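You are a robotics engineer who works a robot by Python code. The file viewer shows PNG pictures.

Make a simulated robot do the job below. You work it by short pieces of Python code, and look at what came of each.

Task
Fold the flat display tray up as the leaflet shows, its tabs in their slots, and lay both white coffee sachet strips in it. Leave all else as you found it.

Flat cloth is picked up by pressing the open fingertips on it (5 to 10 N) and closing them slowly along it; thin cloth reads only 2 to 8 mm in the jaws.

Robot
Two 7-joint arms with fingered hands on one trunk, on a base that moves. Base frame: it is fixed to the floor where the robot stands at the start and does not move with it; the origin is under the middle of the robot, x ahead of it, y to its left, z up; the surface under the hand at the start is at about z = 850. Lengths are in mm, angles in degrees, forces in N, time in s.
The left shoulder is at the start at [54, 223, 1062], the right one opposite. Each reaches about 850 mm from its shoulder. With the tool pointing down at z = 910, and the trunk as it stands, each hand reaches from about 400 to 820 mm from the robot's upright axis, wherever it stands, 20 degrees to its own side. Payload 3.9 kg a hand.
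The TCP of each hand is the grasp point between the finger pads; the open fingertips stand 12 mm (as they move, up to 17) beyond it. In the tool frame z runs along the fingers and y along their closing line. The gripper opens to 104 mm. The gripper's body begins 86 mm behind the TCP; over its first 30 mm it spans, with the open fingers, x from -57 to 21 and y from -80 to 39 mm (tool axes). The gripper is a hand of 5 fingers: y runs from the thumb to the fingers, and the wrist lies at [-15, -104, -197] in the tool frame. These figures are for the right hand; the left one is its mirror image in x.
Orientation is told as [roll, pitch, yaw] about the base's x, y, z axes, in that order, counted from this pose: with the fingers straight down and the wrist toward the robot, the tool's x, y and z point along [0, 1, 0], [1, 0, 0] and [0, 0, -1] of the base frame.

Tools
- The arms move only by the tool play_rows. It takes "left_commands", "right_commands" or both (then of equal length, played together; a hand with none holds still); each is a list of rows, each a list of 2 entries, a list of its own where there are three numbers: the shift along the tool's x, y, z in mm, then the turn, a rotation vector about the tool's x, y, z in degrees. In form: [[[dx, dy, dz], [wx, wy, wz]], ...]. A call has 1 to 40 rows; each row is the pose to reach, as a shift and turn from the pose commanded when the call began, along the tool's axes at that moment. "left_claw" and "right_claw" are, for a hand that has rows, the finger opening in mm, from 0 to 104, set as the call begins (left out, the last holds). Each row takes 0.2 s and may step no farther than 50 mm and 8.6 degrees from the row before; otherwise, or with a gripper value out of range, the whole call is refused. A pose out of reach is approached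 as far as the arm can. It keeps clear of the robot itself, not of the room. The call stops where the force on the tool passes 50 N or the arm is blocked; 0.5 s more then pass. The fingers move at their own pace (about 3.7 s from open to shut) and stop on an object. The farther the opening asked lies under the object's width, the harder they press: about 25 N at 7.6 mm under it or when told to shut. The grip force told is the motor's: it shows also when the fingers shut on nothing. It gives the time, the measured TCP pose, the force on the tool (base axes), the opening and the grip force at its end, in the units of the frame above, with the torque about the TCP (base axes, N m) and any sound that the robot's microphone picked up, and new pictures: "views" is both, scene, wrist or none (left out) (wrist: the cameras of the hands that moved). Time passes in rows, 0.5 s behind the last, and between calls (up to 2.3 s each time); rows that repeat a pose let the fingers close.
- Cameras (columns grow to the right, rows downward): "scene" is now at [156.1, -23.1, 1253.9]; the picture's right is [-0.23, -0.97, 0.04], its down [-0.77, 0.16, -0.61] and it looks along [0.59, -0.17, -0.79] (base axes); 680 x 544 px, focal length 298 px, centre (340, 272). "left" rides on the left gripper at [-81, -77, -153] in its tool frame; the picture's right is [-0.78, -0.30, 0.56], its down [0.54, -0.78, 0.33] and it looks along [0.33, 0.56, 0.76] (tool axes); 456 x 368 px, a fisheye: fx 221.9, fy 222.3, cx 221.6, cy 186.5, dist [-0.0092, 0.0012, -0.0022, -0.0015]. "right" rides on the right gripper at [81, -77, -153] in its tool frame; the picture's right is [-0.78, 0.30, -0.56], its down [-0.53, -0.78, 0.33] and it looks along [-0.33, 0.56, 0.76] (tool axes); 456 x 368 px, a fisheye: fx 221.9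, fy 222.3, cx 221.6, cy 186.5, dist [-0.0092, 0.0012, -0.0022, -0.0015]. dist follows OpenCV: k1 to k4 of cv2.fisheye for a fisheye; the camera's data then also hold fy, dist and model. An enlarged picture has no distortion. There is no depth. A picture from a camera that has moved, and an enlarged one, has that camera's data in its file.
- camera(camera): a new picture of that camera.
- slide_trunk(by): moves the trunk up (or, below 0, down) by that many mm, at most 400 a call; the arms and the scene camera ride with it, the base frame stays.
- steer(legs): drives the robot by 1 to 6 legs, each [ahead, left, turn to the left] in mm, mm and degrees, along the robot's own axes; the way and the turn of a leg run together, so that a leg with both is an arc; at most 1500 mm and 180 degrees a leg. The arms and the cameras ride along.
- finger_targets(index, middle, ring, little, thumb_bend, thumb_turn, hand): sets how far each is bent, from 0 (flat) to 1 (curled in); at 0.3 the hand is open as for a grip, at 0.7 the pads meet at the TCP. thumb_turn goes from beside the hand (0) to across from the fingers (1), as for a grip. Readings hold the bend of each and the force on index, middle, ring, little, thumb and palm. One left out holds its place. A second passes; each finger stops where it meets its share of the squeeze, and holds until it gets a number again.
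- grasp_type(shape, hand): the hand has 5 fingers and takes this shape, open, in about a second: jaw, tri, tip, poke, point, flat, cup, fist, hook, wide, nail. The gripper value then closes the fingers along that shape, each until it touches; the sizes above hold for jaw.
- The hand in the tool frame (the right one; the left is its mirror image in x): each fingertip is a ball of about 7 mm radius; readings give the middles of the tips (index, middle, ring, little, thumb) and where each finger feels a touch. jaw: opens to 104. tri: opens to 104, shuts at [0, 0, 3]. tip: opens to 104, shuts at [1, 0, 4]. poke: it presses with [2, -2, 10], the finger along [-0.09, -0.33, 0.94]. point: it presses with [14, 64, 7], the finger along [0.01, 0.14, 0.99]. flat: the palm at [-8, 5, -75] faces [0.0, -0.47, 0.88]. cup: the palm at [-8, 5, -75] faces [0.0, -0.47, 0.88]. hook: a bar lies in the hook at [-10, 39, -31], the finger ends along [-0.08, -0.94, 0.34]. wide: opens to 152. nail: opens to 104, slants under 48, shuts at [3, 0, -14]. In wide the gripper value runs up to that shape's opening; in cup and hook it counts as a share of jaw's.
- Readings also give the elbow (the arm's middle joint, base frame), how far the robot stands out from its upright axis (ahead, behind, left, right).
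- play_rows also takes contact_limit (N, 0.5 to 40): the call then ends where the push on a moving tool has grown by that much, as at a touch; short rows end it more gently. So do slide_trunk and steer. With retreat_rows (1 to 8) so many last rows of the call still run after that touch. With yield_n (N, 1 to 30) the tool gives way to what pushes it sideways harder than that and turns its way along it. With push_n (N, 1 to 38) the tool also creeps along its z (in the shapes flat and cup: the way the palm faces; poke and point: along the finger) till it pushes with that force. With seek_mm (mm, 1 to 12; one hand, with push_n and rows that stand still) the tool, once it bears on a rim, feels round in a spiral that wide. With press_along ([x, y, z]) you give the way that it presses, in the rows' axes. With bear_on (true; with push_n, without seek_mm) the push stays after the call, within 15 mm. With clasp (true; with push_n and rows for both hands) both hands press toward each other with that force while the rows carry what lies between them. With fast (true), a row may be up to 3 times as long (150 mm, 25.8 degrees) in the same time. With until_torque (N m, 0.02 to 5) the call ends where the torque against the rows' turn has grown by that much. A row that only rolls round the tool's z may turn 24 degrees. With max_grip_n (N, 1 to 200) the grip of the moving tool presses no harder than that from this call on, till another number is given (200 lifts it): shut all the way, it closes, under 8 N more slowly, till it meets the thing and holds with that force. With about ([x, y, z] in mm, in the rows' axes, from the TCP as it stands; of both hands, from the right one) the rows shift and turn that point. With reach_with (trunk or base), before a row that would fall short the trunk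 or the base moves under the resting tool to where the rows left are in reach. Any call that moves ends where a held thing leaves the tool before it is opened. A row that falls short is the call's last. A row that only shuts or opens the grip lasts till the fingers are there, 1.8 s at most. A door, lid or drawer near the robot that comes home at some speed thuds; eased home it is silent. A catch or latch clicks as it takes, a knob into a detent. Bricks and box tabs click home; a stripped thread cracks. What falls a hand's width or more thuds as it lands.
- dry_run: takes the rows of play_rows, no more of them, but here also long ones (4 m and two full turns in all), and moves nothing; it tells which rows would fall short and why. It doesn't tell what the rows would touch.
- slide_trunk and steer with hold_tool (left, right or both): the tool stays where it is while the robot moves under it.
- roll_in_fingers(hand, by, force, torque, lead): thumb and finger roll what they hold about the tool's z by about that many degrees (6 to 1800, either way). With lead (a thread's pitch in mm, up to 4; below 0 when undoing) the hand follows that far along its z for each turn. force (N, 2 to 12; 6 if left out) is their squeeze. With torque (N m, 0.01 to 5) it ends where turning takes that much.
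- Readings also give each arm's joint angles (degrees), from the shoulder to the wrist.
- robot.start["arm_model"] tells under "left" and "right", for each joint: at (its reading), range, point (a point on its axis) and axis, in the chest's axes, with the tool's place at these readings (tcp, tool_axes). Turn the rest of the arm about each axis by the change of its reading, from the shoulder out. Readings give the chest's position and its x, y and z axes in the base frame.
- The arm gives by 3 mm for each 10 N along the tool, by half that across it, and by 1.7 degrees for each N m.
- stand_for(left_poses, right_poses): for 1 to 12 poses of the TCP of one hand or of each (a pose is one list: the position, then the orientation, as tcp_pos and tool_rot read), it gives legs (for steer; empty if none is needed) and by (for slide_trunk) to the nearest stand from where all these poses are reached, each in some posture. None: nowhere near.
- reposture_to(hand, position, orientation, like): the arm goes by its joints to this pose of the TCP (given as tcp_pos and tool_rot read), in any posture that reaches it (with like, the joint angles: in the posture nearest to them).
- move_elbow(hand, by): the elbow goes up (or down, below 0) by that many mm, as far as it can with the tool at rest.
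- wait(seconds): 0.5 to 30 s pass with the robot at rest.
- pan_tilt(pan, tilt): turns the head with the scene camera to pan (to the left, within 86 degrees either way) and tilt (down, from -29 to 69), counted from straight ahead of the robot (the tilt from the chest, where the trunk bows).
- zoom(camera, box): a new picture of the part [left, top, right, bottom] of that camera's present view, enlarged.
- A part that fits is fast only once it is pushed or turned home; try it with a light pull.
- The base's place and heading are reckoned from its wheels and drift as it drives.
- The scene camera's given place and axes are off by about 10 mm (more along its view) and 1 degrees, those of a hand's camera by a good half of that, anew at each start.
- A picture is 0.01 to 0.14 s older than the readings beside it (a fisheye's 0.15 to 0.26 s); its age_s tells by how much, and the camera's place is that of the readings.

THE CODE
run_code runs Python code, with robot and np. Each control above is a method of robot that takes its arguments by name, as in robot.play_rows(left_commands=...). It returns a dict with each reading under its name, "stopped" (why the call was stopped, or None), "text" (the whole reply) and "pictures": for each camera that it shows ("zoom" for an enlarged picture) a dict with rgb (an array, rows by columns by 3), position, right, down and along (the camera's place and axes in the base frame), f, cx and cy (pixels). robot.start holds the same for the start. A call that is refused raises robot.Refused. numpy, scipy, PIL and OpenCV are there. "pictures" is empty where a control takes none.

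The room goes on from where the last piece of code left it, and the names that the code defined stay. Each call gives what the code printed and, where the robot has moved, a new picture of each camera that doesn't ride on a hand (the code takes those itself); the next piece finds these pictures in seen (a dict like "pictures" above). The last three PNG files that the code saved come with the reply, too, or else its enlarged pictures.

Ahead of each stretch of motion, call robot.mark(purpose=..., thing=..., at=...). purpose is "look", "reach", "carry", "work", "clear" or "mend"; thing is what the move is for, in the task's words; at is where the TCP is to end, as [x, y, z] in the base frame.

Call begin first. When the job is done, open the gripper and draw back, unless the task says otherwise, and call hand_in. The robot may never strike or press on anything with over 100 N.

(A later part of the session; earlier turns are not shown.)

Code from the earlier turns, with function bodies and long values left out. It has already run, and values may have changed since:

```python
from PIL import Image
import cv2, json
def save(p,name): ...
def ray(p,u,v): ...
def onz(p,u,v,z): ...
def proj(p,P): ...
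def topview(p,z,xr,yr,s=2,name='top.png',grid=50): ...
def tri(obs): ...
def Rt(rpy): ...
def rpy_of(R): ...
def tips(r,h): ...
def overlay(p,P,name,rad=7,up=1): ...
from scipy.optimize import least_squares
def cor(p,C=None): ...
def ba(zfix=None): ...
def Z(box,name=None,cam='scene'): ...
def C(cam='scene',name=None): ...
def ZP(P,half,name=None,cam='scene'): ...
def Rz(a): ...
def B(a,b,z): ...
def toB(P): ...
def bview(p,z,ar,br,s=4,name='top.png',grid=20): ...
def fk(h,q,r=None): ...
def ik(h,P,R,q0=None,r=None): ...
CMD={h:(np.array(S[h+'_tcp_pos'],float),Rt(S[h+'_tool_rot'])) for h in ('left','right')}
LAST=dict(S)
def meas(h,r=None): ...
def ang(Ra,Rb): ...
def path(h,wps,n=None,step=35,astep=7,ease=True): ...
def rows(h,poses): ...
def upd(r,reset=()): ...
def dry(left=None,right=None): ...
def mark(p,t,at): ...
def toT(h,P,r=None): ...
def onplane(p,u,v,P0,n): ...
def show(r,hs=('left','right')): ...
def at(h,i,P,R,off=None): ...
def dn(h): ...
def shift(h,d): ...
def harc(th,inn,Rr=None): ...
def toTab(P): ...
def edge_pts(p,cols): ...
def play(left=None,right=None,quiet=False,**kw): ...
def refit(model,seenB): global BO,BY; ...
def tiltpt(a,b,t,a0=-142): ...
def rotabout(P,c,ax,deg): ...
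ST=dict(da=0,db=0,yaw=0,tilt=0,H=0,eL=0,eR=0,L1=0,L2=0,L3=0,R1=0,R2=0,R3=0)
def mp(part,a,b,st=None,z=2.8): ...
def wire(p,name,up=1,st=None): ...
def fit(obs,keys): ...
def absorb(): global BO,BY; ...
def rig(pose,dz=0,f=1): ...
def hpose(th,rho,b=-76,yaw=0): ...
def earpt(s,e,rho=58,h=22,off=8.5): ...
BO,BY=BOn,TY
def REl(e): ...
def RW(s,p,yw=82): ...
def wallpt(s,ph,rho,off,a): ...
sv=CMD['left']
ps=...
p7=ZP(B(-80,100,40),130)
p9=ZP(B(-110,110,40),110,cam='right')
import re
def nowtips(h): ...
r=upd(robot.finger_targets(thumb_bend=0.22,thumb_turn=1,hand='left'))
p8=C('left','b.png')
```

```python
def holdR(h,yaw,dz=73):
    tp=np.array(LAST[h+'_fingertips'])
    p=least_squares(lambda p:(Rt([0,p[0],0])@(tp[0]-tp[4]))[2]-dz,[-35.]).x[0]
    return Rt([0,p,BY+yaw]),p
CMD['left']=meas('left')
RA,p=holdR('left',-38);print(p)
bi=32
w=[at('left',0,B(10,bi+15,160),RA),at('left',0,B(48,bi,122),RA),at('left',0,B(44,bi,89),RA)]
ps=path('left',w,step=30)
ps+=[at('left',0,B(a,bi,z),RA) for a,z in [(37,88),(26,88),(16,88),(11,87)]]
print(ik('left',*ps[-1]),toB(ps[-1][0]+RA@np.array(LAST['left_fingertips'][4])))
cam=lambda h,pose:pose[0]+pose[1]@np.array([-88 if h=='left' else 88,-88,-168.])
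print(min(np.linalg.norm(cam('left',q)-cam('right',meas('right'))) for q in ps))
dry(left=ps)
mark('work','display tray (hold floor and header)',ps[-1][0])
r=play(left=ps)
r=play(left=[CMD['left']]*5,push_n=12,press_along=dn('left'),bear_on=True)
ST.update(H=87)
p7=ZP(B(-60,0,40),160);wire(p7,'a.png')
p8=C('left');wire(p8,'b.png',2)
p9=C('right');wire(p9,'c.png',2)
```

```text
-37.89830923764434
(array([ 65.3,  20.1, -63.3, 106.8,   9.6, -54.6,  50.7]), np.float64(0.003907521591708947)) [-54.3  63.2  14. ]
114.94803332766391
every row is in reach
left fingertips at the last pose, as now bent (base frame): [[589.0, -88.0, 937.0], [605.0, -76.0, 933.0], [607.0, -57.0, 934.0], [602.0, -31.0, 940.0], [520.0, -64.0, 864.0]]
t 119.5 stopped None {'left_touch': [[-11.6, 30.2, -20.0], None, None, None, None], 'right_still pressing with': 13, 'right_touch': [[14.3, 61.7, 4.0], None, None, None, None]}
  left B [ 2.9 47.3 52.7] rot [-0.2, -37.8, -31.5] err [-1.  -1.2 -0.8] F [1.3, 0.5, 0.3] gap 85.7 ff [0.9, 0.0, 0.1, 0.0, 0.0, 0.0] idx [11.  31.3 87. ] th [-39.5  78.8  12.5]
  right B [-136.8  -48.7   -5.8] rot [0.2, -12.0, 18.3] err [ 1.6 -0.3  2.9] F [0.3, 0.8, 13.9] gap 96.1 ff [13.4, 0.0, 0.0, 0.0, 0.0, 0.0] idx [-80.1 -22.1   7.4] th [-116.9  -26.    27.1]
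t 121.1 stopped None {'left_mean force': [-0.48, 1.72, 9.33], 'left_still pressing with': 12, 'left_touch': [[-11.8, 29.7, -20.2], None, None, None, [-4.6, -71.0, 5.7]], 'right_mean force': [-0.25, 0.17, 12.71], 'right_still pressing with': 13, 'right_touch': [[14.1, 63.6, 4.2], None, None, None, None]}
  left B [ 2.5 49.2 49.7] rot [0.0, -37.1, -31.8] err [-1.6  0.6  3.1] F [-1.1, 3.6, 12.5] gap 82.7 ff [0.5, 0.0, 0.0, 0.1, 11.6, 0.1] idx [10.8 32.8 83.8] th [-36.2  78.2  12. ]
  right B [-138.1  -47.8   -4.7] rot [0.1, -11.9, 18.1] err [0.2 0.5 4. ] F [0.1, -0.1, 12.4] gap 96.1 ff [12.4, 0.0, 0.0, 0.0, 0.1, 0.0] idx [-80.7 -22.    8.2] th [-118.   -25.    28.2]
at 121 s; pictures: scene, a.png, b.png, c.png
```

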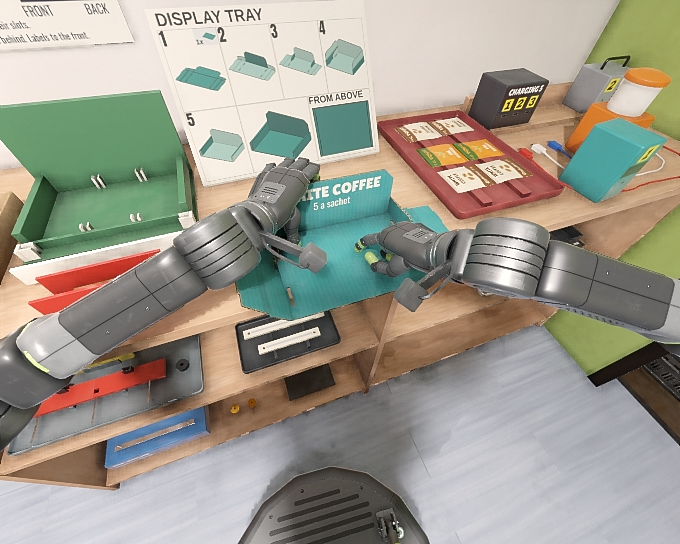

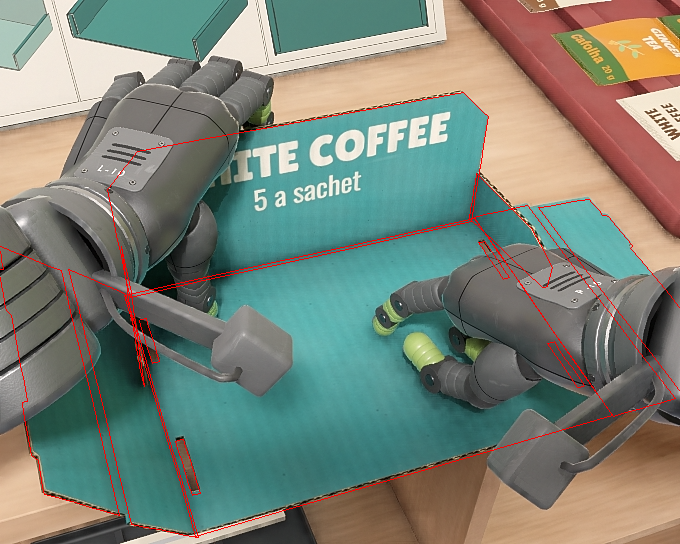

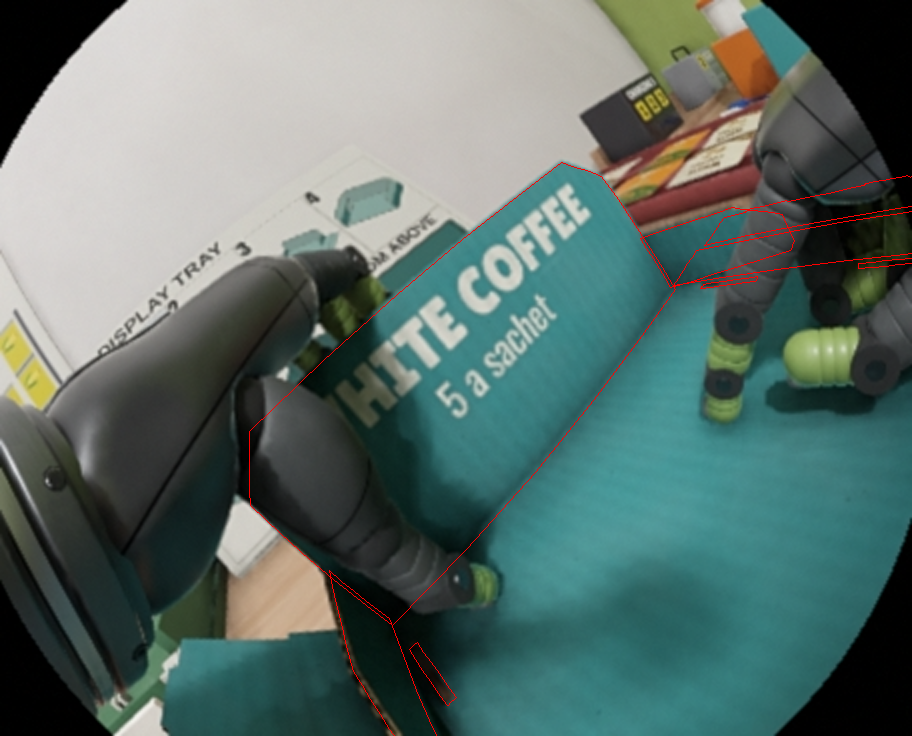

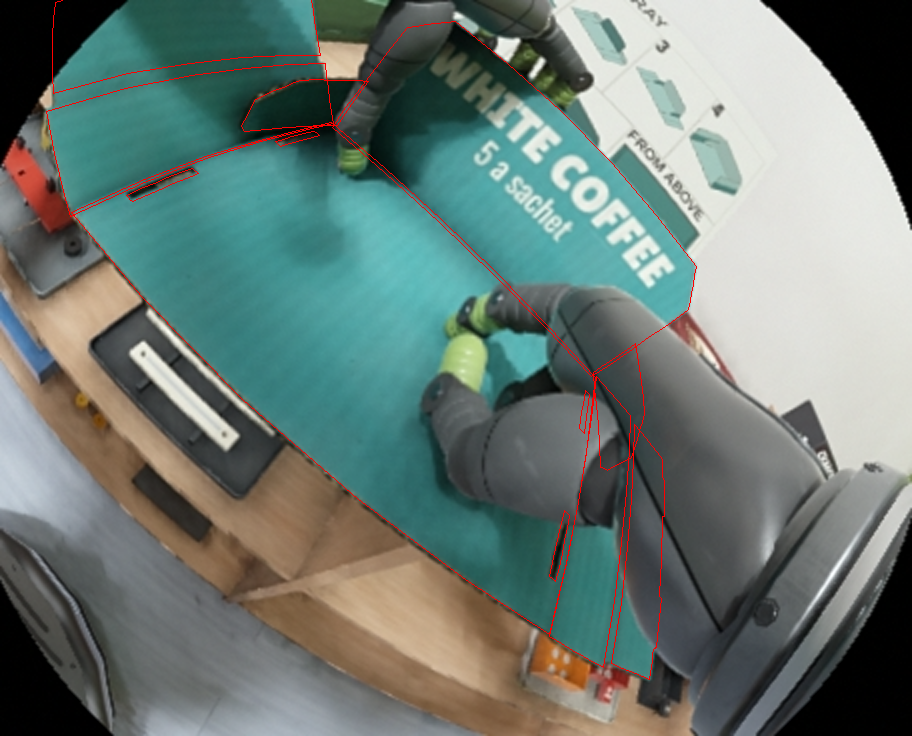

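```python
CMD['left']=(meas('left')[0]+[0,0,-3],RA)
ps=[shift('left',d) for d in [(0,-2,4),(0,-12,5),(0,-26,5),(0,-36,4),(0,-36,2)]]
mark('work','display tray (hold floor and header)',ps[-1][0])
r=play(left=ps)
if r['stopped']: r=play(left=path('left',[ps[-1]],step=12))
r=play(left=[CMD['left']]*4,push_n=14,press_along=dn('left'),bear_on=True)
CMD['right']=(meas('right')[0]+[0,0,-3],CMD['right'][1])
w=[shift('right',(-8,-8,28)),(B(-165,-130,62),RW(-1,-14,48))]
mark('reach','display tray right side wall',B(-160,-195,6))
r=play(right=path('right',w,step=30))
r=upd(robot.grasp_type(shape='jaw',hand='right'),['right'])
TH=[0,-32.5,3]
w=[at('right',4,B(-163,-232,40),RW(-1,-24,76),TH),at('right',4,B(-160,-227,-11),RW(-1,-29),TH)]
pr=path('right',w,step=22);dry(right=pr)
r=play(right=pr,right_claw=50);print(toB(tips(r,'right')))
p7=ZP(B(-90,-100,20),160);wire(p7,'a.png')
p8=ZP(B(-160,-210,0),70,cam='right');wire(p8,'b.png')
p9=C('left');wire(p9,'c.png',2)
```

```text
t 122.2 stopped stopped in row 2 (left hand): the held thing left the tool; the commanded pose is now the measured one {'left_touch': [[-12.2, 29.7, -19.6], None, None, None, [-12.3, -66.2, 7.9]], 'right_still pressing with': 13, 'right_touch': [[13.6, 62.3, 3.8], None, None, None, None]}
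  left B [ 4.1 45.8 48.8] rot [0.2, -37.1, -31.9] err [0. 0. 0.] F [0.6, -0.4, 1.3] gap 79.7 ff [0.4, 0.0, 0.0, 0.1, 0.6, 0.0] idx [12.4 29.9 82.2] th [-42.5  61.8  12.2]
  right B [-135.1  -48.1   -5.8] rot [0.2, -12.0, 18.1] err [3.2 0.5 2.9] F [-0.6, -0.1, 14.1] gap 0.0 ff [13.8, 0.0, 0.1, 0.0, 0.1, 0.0] idx [-78.5 -22.4   6.8] th [-115.1  -25.4   27.1]
t 123.5 stopped None {'left_touch': [[-11.6, 30.2, -20.0], None, None, None, None], 'right_still pressing with': 13, 'right_touch': [[14.2, 62.0, 3.7], None, None, None, None]}
  left B [ 2.8 12.6 49.6] rot [-0.2, -38.1, -31.6] err [ 0.4 -0.5  0.9] F [0.6, 1.3, -1.0] gap 82.3 ff [0.9, 0.0, 0.0, 0.0, 0.1, 0.0] idx [10.9 -2.7 83.3] th [-54.6  18.2  12.3]
  right B [-135.2  -47.9   -5.9] rot [0.2, -12.0, 18.3] err [3.1 0.7 2.8] F [-1.8, 0.2, 13.3] gap 0.0 ff [13.5, 0.0, 0.1, 0.0, 0.1, 0.1] idx [-77.8 -21.4   8. ] th [-115.3  -25.2   27. ]
t 124.9 stopped None {'left_mean force': [1.12, 3.62, 10.75], 'left_still pressing with': 14, 'left_touch': [None, None, None, None, [-30.1, -64.6, 6.7]], 'right_mean force': [-0.3, 0.29, 12.81], 'right_still pressing with': 13, 'right_touch': [[13.9, 62.1, 4.2], None, None, None, None]}
  left B [ 1.7 15.1 46.5] rot [-0.6, -37.6, -32.0] err [-1.   1.8  3.2] F [0.4, 5.3, 12.8] gap 79.6 ff [0.3, 0.1, 0.0, 0.1, 12.9, 0.0] idx [10.1 -1.2 80.8] th [-55.1  17.5  14.2]
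  right B [-137.   -47.6   -6.5] rot [0.1, -12.0, 18.2] err [1.3 0.8 2.2] F [0.2, 0.5, 13.4] gap 96.3 ff [12.8, 0.1, 0.0, 0.1, 0.0, 0.1] idx [-79.1 -22.8   6.2] th [-117.   -24.8   26.4]
t 126.9 stopped None {'left_still pressing with': 14, 'left_touch': [[-12.1, 29.6, -19.8], None, None, None, [-33.0, -62.9, 5.4]]}
  left B [ 1.3 14.2 44.9] rot [-0.8, -37.5, -31.9] err [-1.3  0.9  1.6] F [0.3, 4.4, 14.1] gap 79.4 ff [0.4, 0.0, 0.0, 0.0, 14.1, 0.1] idx [ 9.8 -2.  79.2] th [-56.3  15.6  12.7]
  right B [-166.2 -130.2   57.5] rot [0.1, -14.1, 54.3] err [-1.1 -0.4 -4.5] F [-0.6, -0.4, 0.2] gap 0.0 ff [0.0, 0.0, 0.0, 0.0, 0.0, 0.1] idx [-134.3  -76.5   72.5] th [-164.2 -101.    91.3]
every row is in reach
right fingertips at the last pose, as now bent (base frame): [[443.0, -285.0, 884.0], [460.0, -286.0, 882.0], [477.0, -288.0, 886.0], [490.0, -301.0, 898.0], [445.0, -390.0, 827.0]]
t 129.9 stopped stopped in row 8 (left hand): the held thing left the tool; the commanded pose is now the measured one {'left_still pressing with': 14, 'left_touch': [None, None, None, None, [-33.8, -62.3, 6.1]]}
  left B [ 1.4 14.3 44.7] rot [-0.9, -37.4, -31.7] err [-1.2  1.   1.4] F [1.0, 2.9, 13.2] gap 79.4 ff [0.4, 0.1, 0.0, 0.0, 13.5, 0.1] idx [10.  -1.9 78.9] th [-56.3  15.6  12.6]
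  right B [-156.8 -201.6   17.5] rot [-0.1, -28.3, 87.1] err [0. 0. 0.] F [-0.1, 0.6, -0.3] gap 49.8 ff [0.0, 0.0, 0.1, 0.1, 0.1, 0.0] idx [-158.3 -170.6   29.2] th [-161.5 -228.9   -1. ]
[[-158.3 -170.6   29.2]
 [-140.9 -173.4   29.7]
 [-125.  -177.6   33.5]
 [-111.4 -183.7   44.9]
 [-161.5 -228.9   -1. ]]
at 130 s; pictures: scene, a.png, b.png, c.png
```

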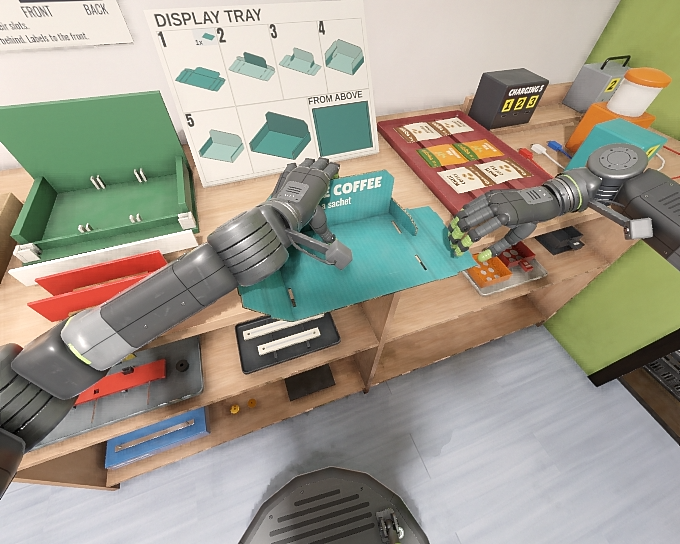

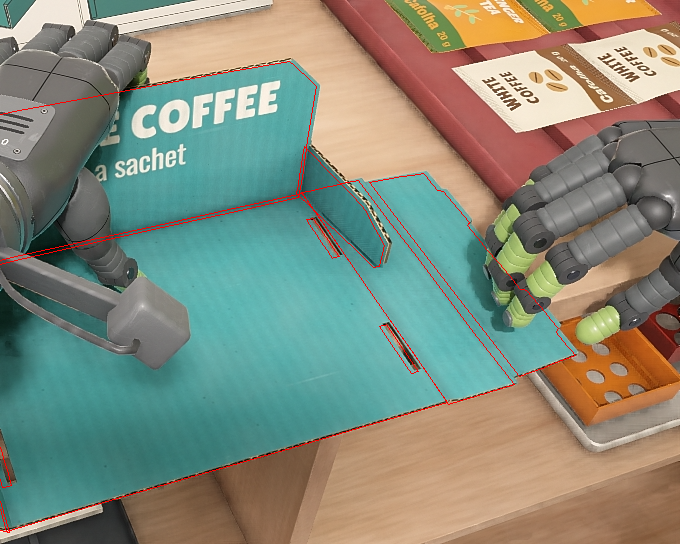

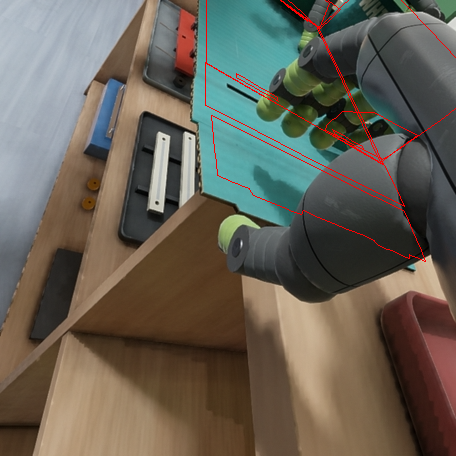

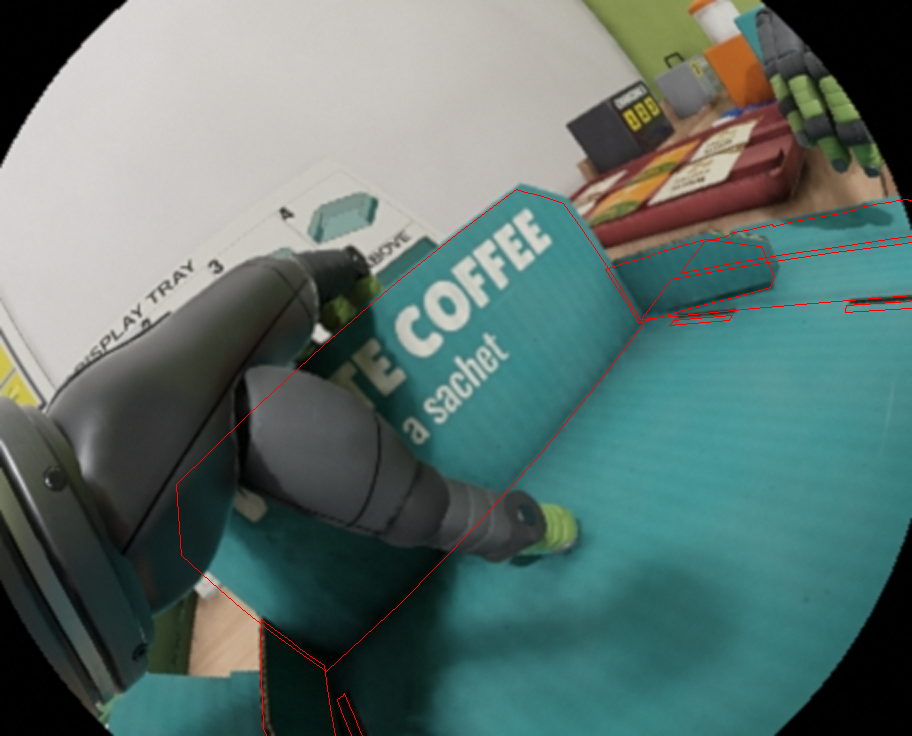

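```python
p8=ZP(B(-160,-205,0),55,cam='right');wire(p8,'b.png',2)
p8b=dict(p8);p8b['rgb']=np.array(Image.open('b.png').resize((456,456)));overlay(p8b,tips(LAST,'right'),'b.png',up=2)
p7=ZP(B(-160,-205,0),60);wire(p7,'a.png');p7b=dict(p7);p7b['rgb']=np.array(Image.open('a.png'));overlay(p7b,tips(LAST,'right'),'a.png')
p9=ZP(B(-130,-180,20),70,cam='left');wire(p9,'c.png');p9b=dict(p9);p9b['rgb']=np.array(Image.open('c.png'));overlay(p9b,tips(LAST,'right'),'c.png',up=2)
```

```text
at 130 s; pictures: b.png, a.png, c.png
```

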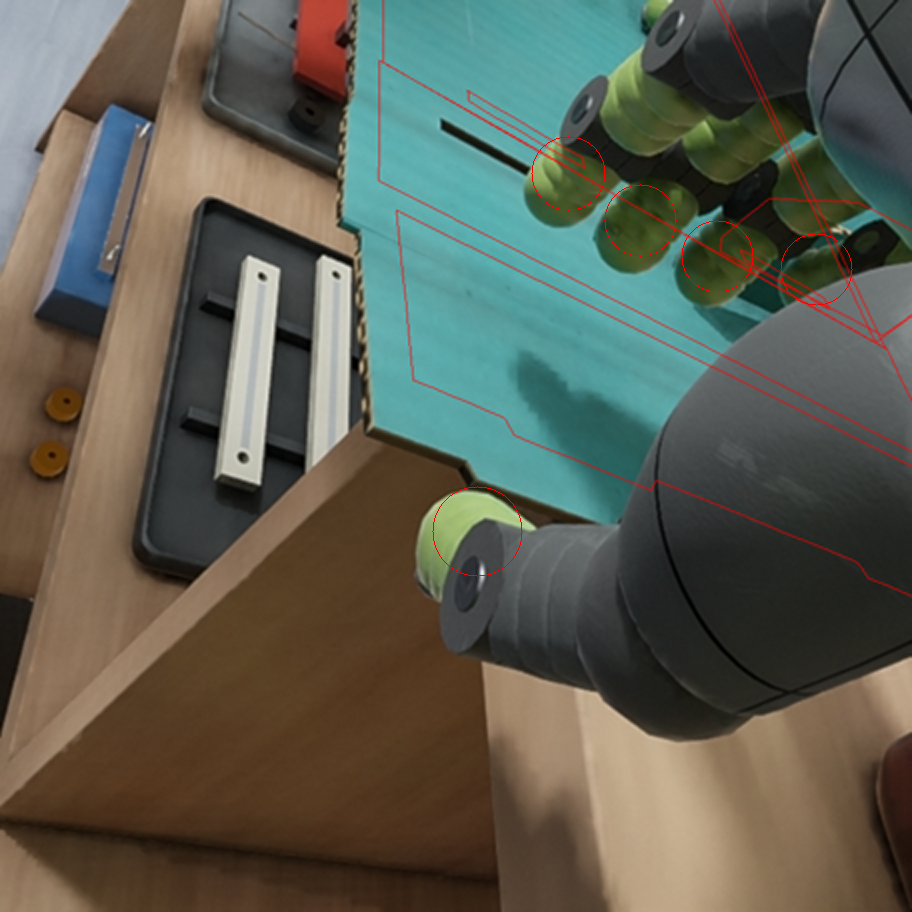

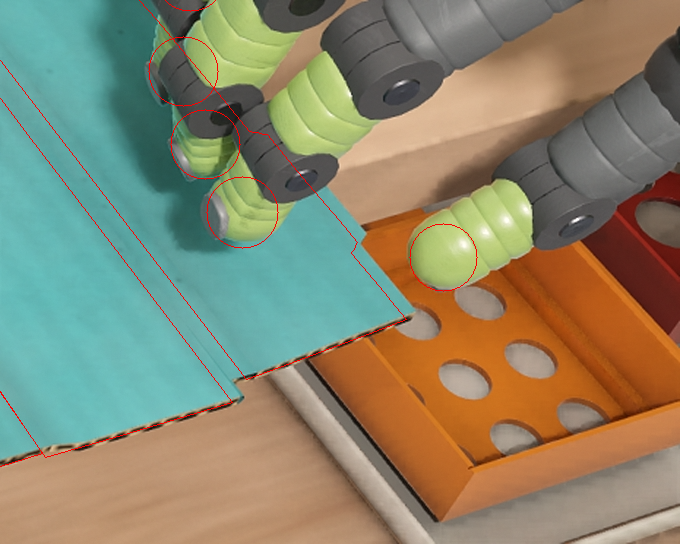

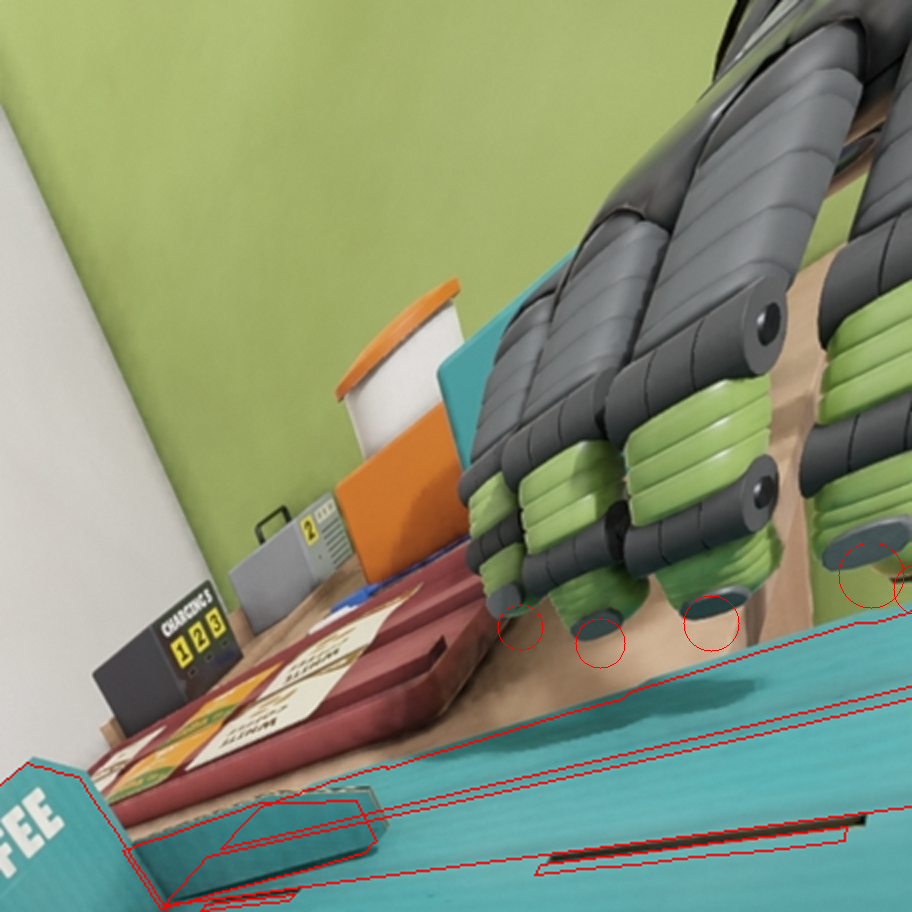

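```python
def go(h,ps,**kw):
    for _ in range(6):
        r=play(**{h:ps},**kw)
        if r['stopped'] and 'held thing left' in r['stopped']:
            k=int(re.search(r'row (\d+)',r['stopped']).group(1));m=meas(h)
            lo=max(0,k-3);j=lo+int(np.argmin([np.linalg.norm(q[0]-m[0]) for q in ps[lo:k+1]]))
            if j>=len(ps)-1 and np.linalg.norm(ps[-1][0]-m[0])<2.5: return r
            ps=ps[min(j+1,len(ps)-1):]
            if ang(ps[0][1],m[1])>8 or np.linalg.norm(ps[0][0]-m[0])>45: ps=path(h,[ps[0]],n=2)+ps[1:]
            kw.pop(h+'_claw',None)
        else: return r
    return r
TH=[0,-22.5,3]
ps=[at('right',4,B(-160,-228,-6),RW(-1,-32),[0,-30,3]),at('right',4,B(-159,-228,-10.5),RW(-1,-35),[0,-25,3]),at('right',4,B(-158,-226,-10.5),RW(-1,-35),TH),at('right',4,B(-157,-217,-10.5),RW(-1,-35),TH),at('right',4,B(-157,-206,-9.5),RW(-1,-35),TH)]
pw=lambda ph:-35+min(ph,87)*0.26
ps+=[at('right',4,wallpt(-1,ph,rho,10.5,-156),RW(-1,pw(ph)),TH) for ph,rho in [(3,80),(10,79),(20,79),(31,79),(43,79),(55,79),(66,78.5),(76,78),(85,78),(92,77.5),(96,77),(96,77)]]
mark('work','display tray right side wall',ps[-1][0])
r=go('right',ps,right_claw=30);print(r['right_fingertips'])
ST.update(R1=86,R2=10,R3=10,eR=89)
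p7=ZP(B(-90,-80,30),130);wire(p7,'a.png')
p8=ZP(B(-130,-120,40),90,cam='right');wire(p8,'b.png',2)
p9=ZP(B(-60,-120,40),80,cam='left');wire(p9,'c.png',2)
```

```text
t 133.5 stopped None {'left_still pressing with': 14, 'left_touch': [[-11.5, 29.6, -19.6], None, None, None, [-33.4, -63.1, 6.4]], 'right_touch': [None, None, None, None, [1.4, -16.2, 4.6]]}
  left B [ 1.7 14.4 44.6] rot [-0.9, -37.4, -31.7] err [-0.9  1.1  1.3] F [0.8, 4.6, 14.6] gap 79.5 ff [0.5, 0.0, 0.0, 0.0, 14.3, 0.0] idx [10.3 -1.9 78.8] th [-56.   15.6  12.5]
  right B [-152.7 -102.7   86.7] rot [0.1, -12.4, 88.0] err [ 0.4 -0.4 -0.1] F [-0.2, -2.8, -1.1] gap 30.5 ff [0.1, 0.0, 0.0, 0.0, 1.5, 0.0] idx [-154.6  -79.2   87.1] th [-156.4 -123.7   78.6]
[[5.2, 22.6, 4.6], [-10.7, 22.1, 4.0], [-26.8, 23.5, -0.2], [-42.3, 24.8, -12.3], [0.7, -22.5, 3.3]]
at 133 s; pictures: scene, a.png, b.png, c.png
```

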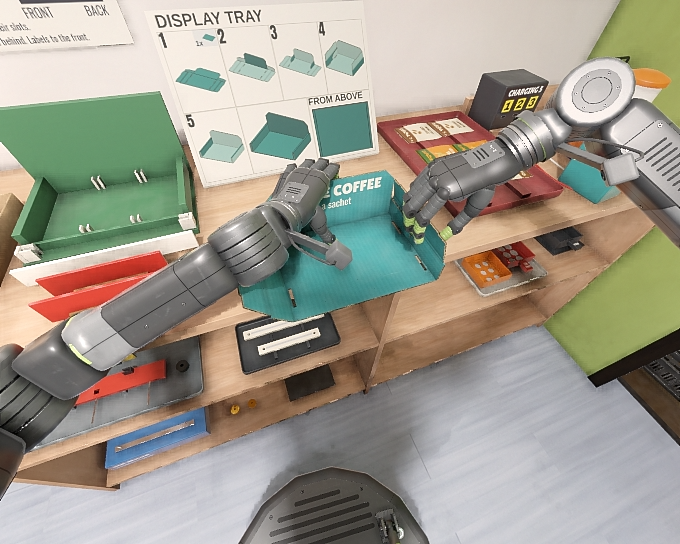

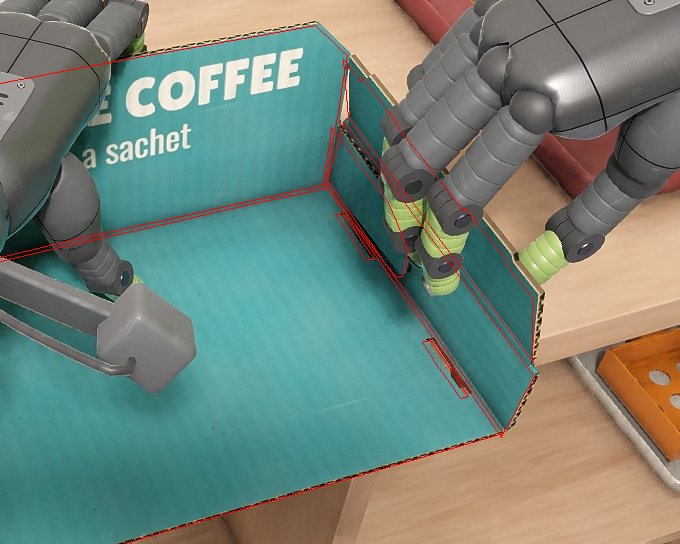

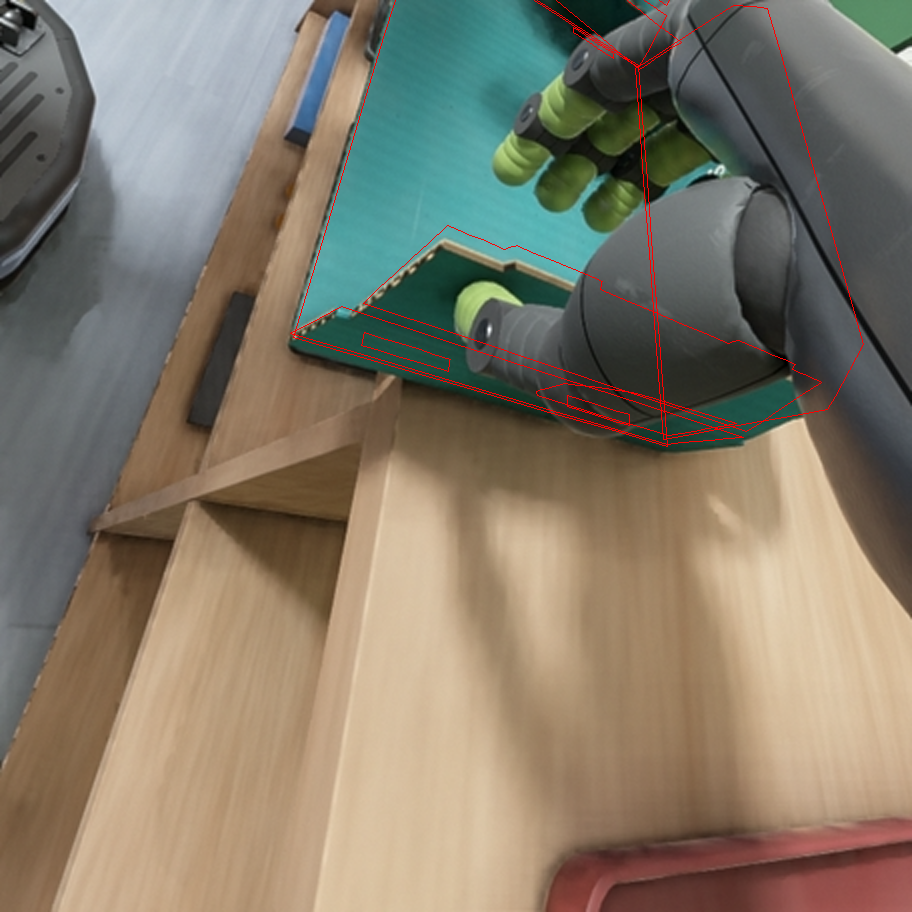

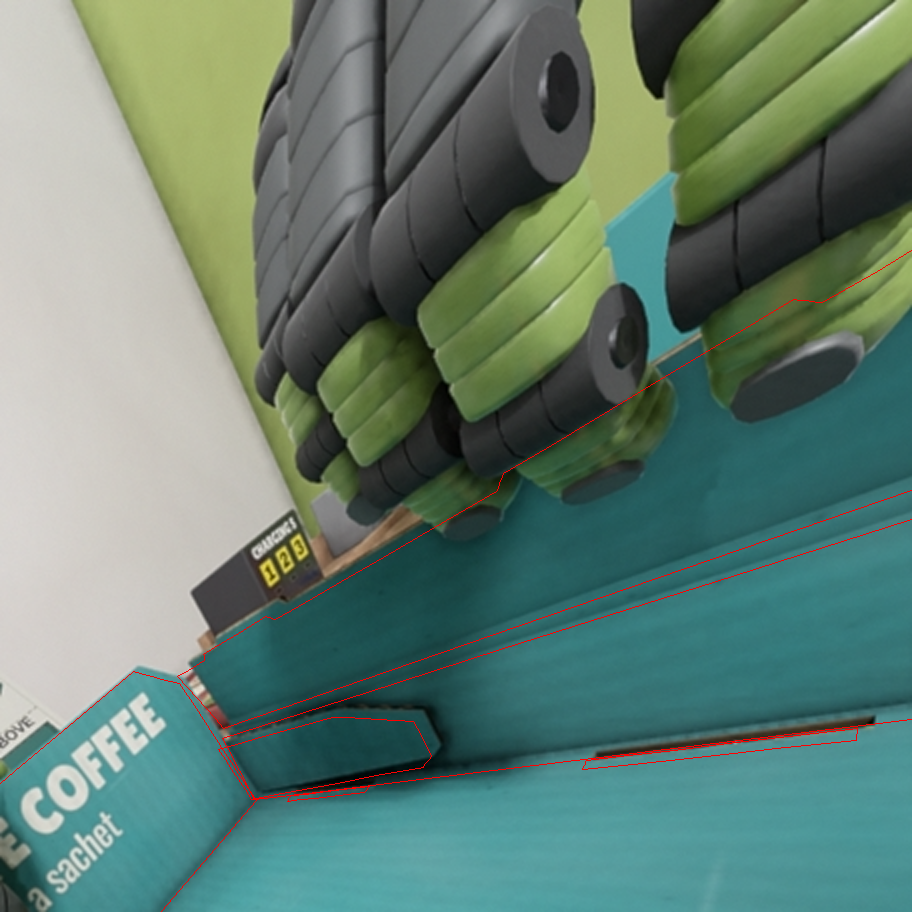

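```python
ps=[at('right',4,wallpt(-1,ph,rho,10.5,-156),RW(-1,pw(ph))) for ph,rho in [(90,78),(78,79),(64,80),(51,81),(40,83)]]
def U(s,u,z,a): return B(a,s*(121+u),z)
FM=np.array([-2.7,22.4,4.3])
sv=CMD['right'];CMD['right']=ps[-1]
ps+=path('right',[at('right',0,U(-1,45,80,-145),RW(-1,-28,84),FM),at('right',0,U(-1,76,80,-112),RW(-1,-34,88),FM),at('right',0,U(-1,83,64,-97),RW(-1,-38,90),FM),at('right',0,U(-1,81,53,-95),RW(-1,-38,90),FM)],step=22);CMD['right']=sv
mark('reach','display tray right side wall',ps[-1][0])
r=go('right',ps);print(toB(tips(r,'right')))
ST.update(R1=42,R2=0,R3=0,eR=82)
p7=ZP(B(-90,-130,30),110);wire(p7,'a.png')
p8=ZP(B(-130,-170,40),90,cam='right');wire(p8,'b.png',2)
p9=ZP(B(-60,-140,40),80,cam='left');wire(p9,'c.png',2)
```

```text
t 136.0 stopped None {'left_still pressing with': 14, 'left_touch': [[-11.6, 30.0, -19.9], None, None, None, [-33.4, -62.4, 6.4]]}
  left B [ 1.6 14.3 44.6] rot [-0.9, -37.4, -31.7] err [-1.   1.   1.3] F [1.7, 4.5, 13.4] gap 79.5 ff [0.6, 0.0, 0.1, 0.1, 13.8, 0.0] idx [10.2 -1.9 78.8] th [-56.1  15.6  12.5]
  right B [ -96.  -223.1   42.9] rot [-0.2, -38.2, 96.5] err [ 1.8 -0.6  0.3] F [-0.3, 0.0, 0.0] gap 30.5 ff [0.1, 0.0, 0.0, 0.0, 0.0, 0.1] idx [-101.3 -202.5   53.2] th [ -95.6 -239.8   26.9]
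[[-101.3 -202.5   53.2]
 [ -85.4 -203.2   53.5]
 [ -69.3 -204.6   57.7]
 [ -53.8 -211.    68. ]
 [ -95.6 -239.8   26.9]]
at 136 s; pictures: scene, a.png, b.png, c.png
```

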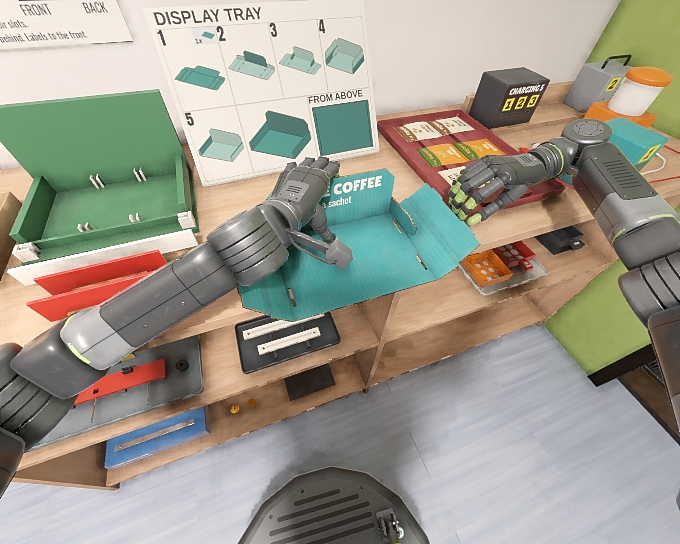

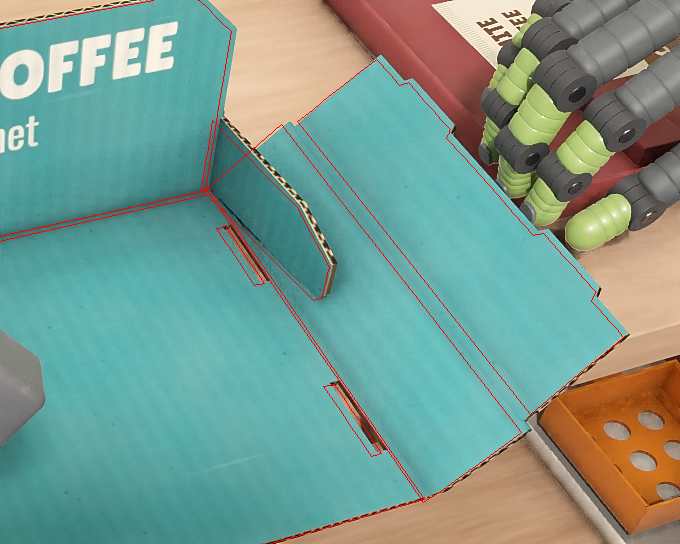

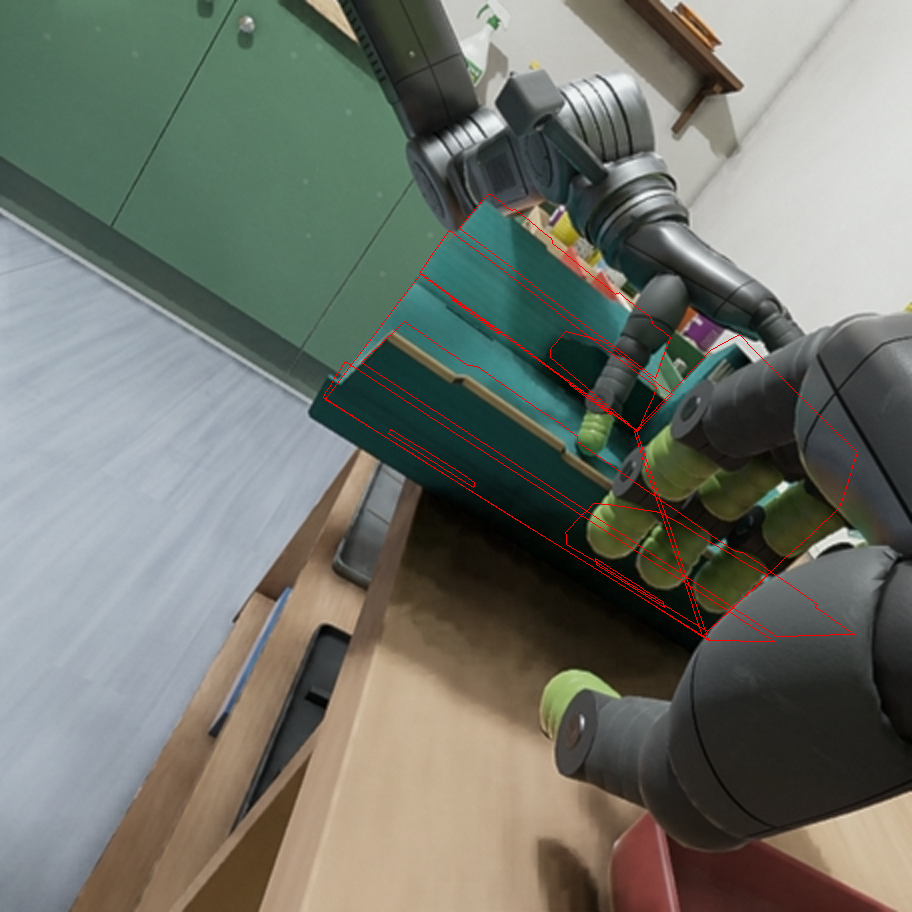

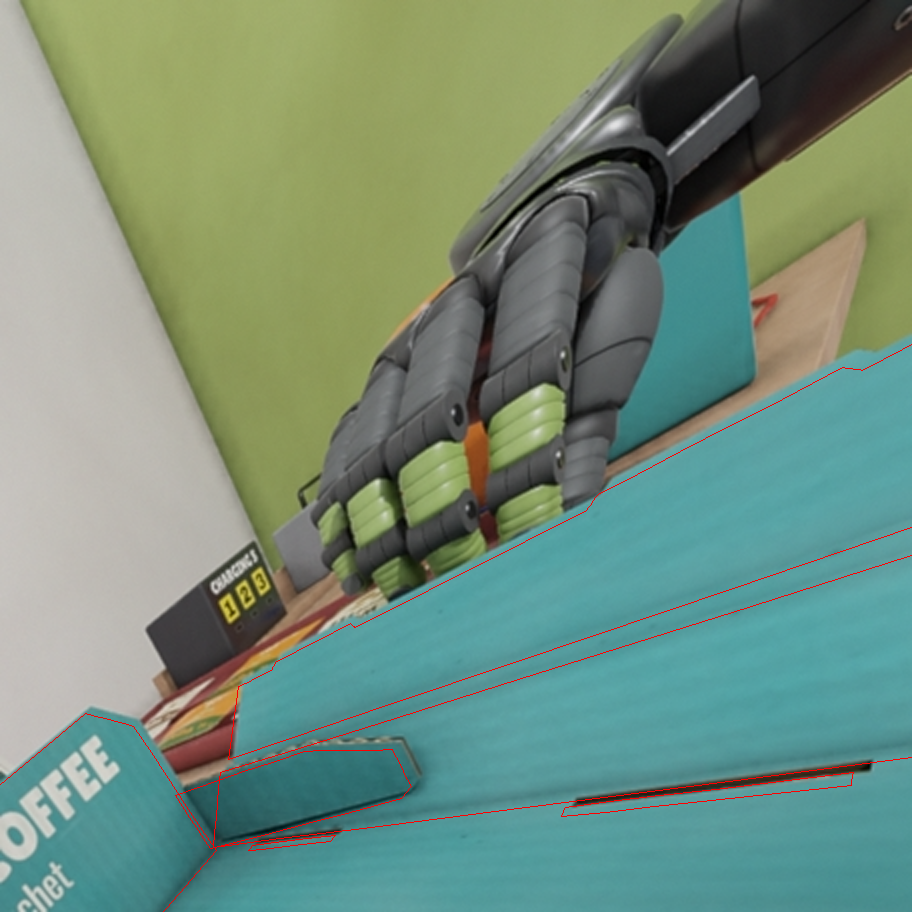

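```python
ST.update(db=-1.8);absorb()
def chain(r1,r2,r3):
    p=np.array([0,1.4]);t=0
    for L,r in ((41.5,r1),(6,r2),(39.5,r3)):
        t+=r;p=p+L*np.array([np.cos(np.radians(t)),np.sin(np.radians(t))])
    return p,t-90
def rollpose(s,r,pitch,L,a=-95,off=9,fm=None):
    E,psi=chain(*r);m=np.radians(max(37+pitch,psi))
    b=E-L*np.array([-np.sin(m),np.cos(m)])+off*np.array([np.cos(m),np.sin(m)])
    f=FM if fm is None else fm
    return at('right' if s<0 else 'left',0,U(s,b[0],b[1],a),RW(s,pitch,90),f*[-s,1,1])
SEQ1=[((42,0,0),-38,7),((47,3,3),-36,7),((55,5,5),-32,7),((65,6,6),-27,7),((76,7,6),-22,7),((86,8,7),-17,7),((90,15,10),-13,7),((91,27,14),-10,8),((91,40,18),-8,9),((91,46,20),-7,10)]
ps=[rollpose(-1,*q) for q in SEQ1]
print([toB(q[0]+q[1]@FM)[1:] for q in ps])
mark('work','display tray right side wall (roll over)',ps[-1][0])
r=go('right',ps);print(toB(tips(r,'right')))
ST.update(R1=91,R2=46,R3=20,eR=90)
p7=ZP(B(-90,-100,30),110);wire(p7,'a.png')
p8=ZP(B(-140,-110,40),70,cam='right');wire(p8,'b.png',2)
p9=ZP(B(-60,-110,40),80,cam='left');wire(p9,'c.png',2)
```

```text
[array([-194.5,   52.5]), array([-186.1,   61.1]), array([-174.1,   70.2]), array([-159.5,   77.8]), array([-143. ,   82.7]), array([-126.8,   84.1]), array([-113.9,   82. ]), array([-103.1,   77.6]), array([-94.8,  70.8]), array([-92.2,  66.8])]
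t 138.5 stopped None {'left_still pressing with': 14, 'left_touch': [[-12.3, 30.3, -20.2], None, None, None, [-32.8, -62.8, 6.5]], 'right_touch': [[10.3, 20.7, 11.3], [-11.2, 25.1, 9.9], None, None, None]}
  left B [ 1.6 16.1 44.6] rot [-1.0, -37.4, -31.7] err [-1.   1.   1.3] F [0.5, 5.3, 14.4] gap 79.5 ff [0.7, 0.0, 0.0, 0.0, 14.4, 0.1] idx [10.2 -0.1 78.8] th [-56.1  17.4  12.5]
  right B [ -97.5 -117.1   69.4] rot [0.0, -7.0, 96.0] err [ 0.4 -2.1  1.1] F [0.6, -3.8, 2.6] gap 31.3 ff [2.5, 2.1, 0.0, 0.1, 0.0, 0.0] idx [-103.5  -95.5   68.5] th [ -97.2 -139.7   64.4]
[[-103.5  -95.5   68.5]
 [ -85.4  -95.3   68.1]
 [ -70.6  -93.9   72.5]
 [ -55.1  -94.1   84.6]
 [ -97.2 -139.7   64.4]]
at 139 s; pictures: scene, a.png, b.png, c.png
```

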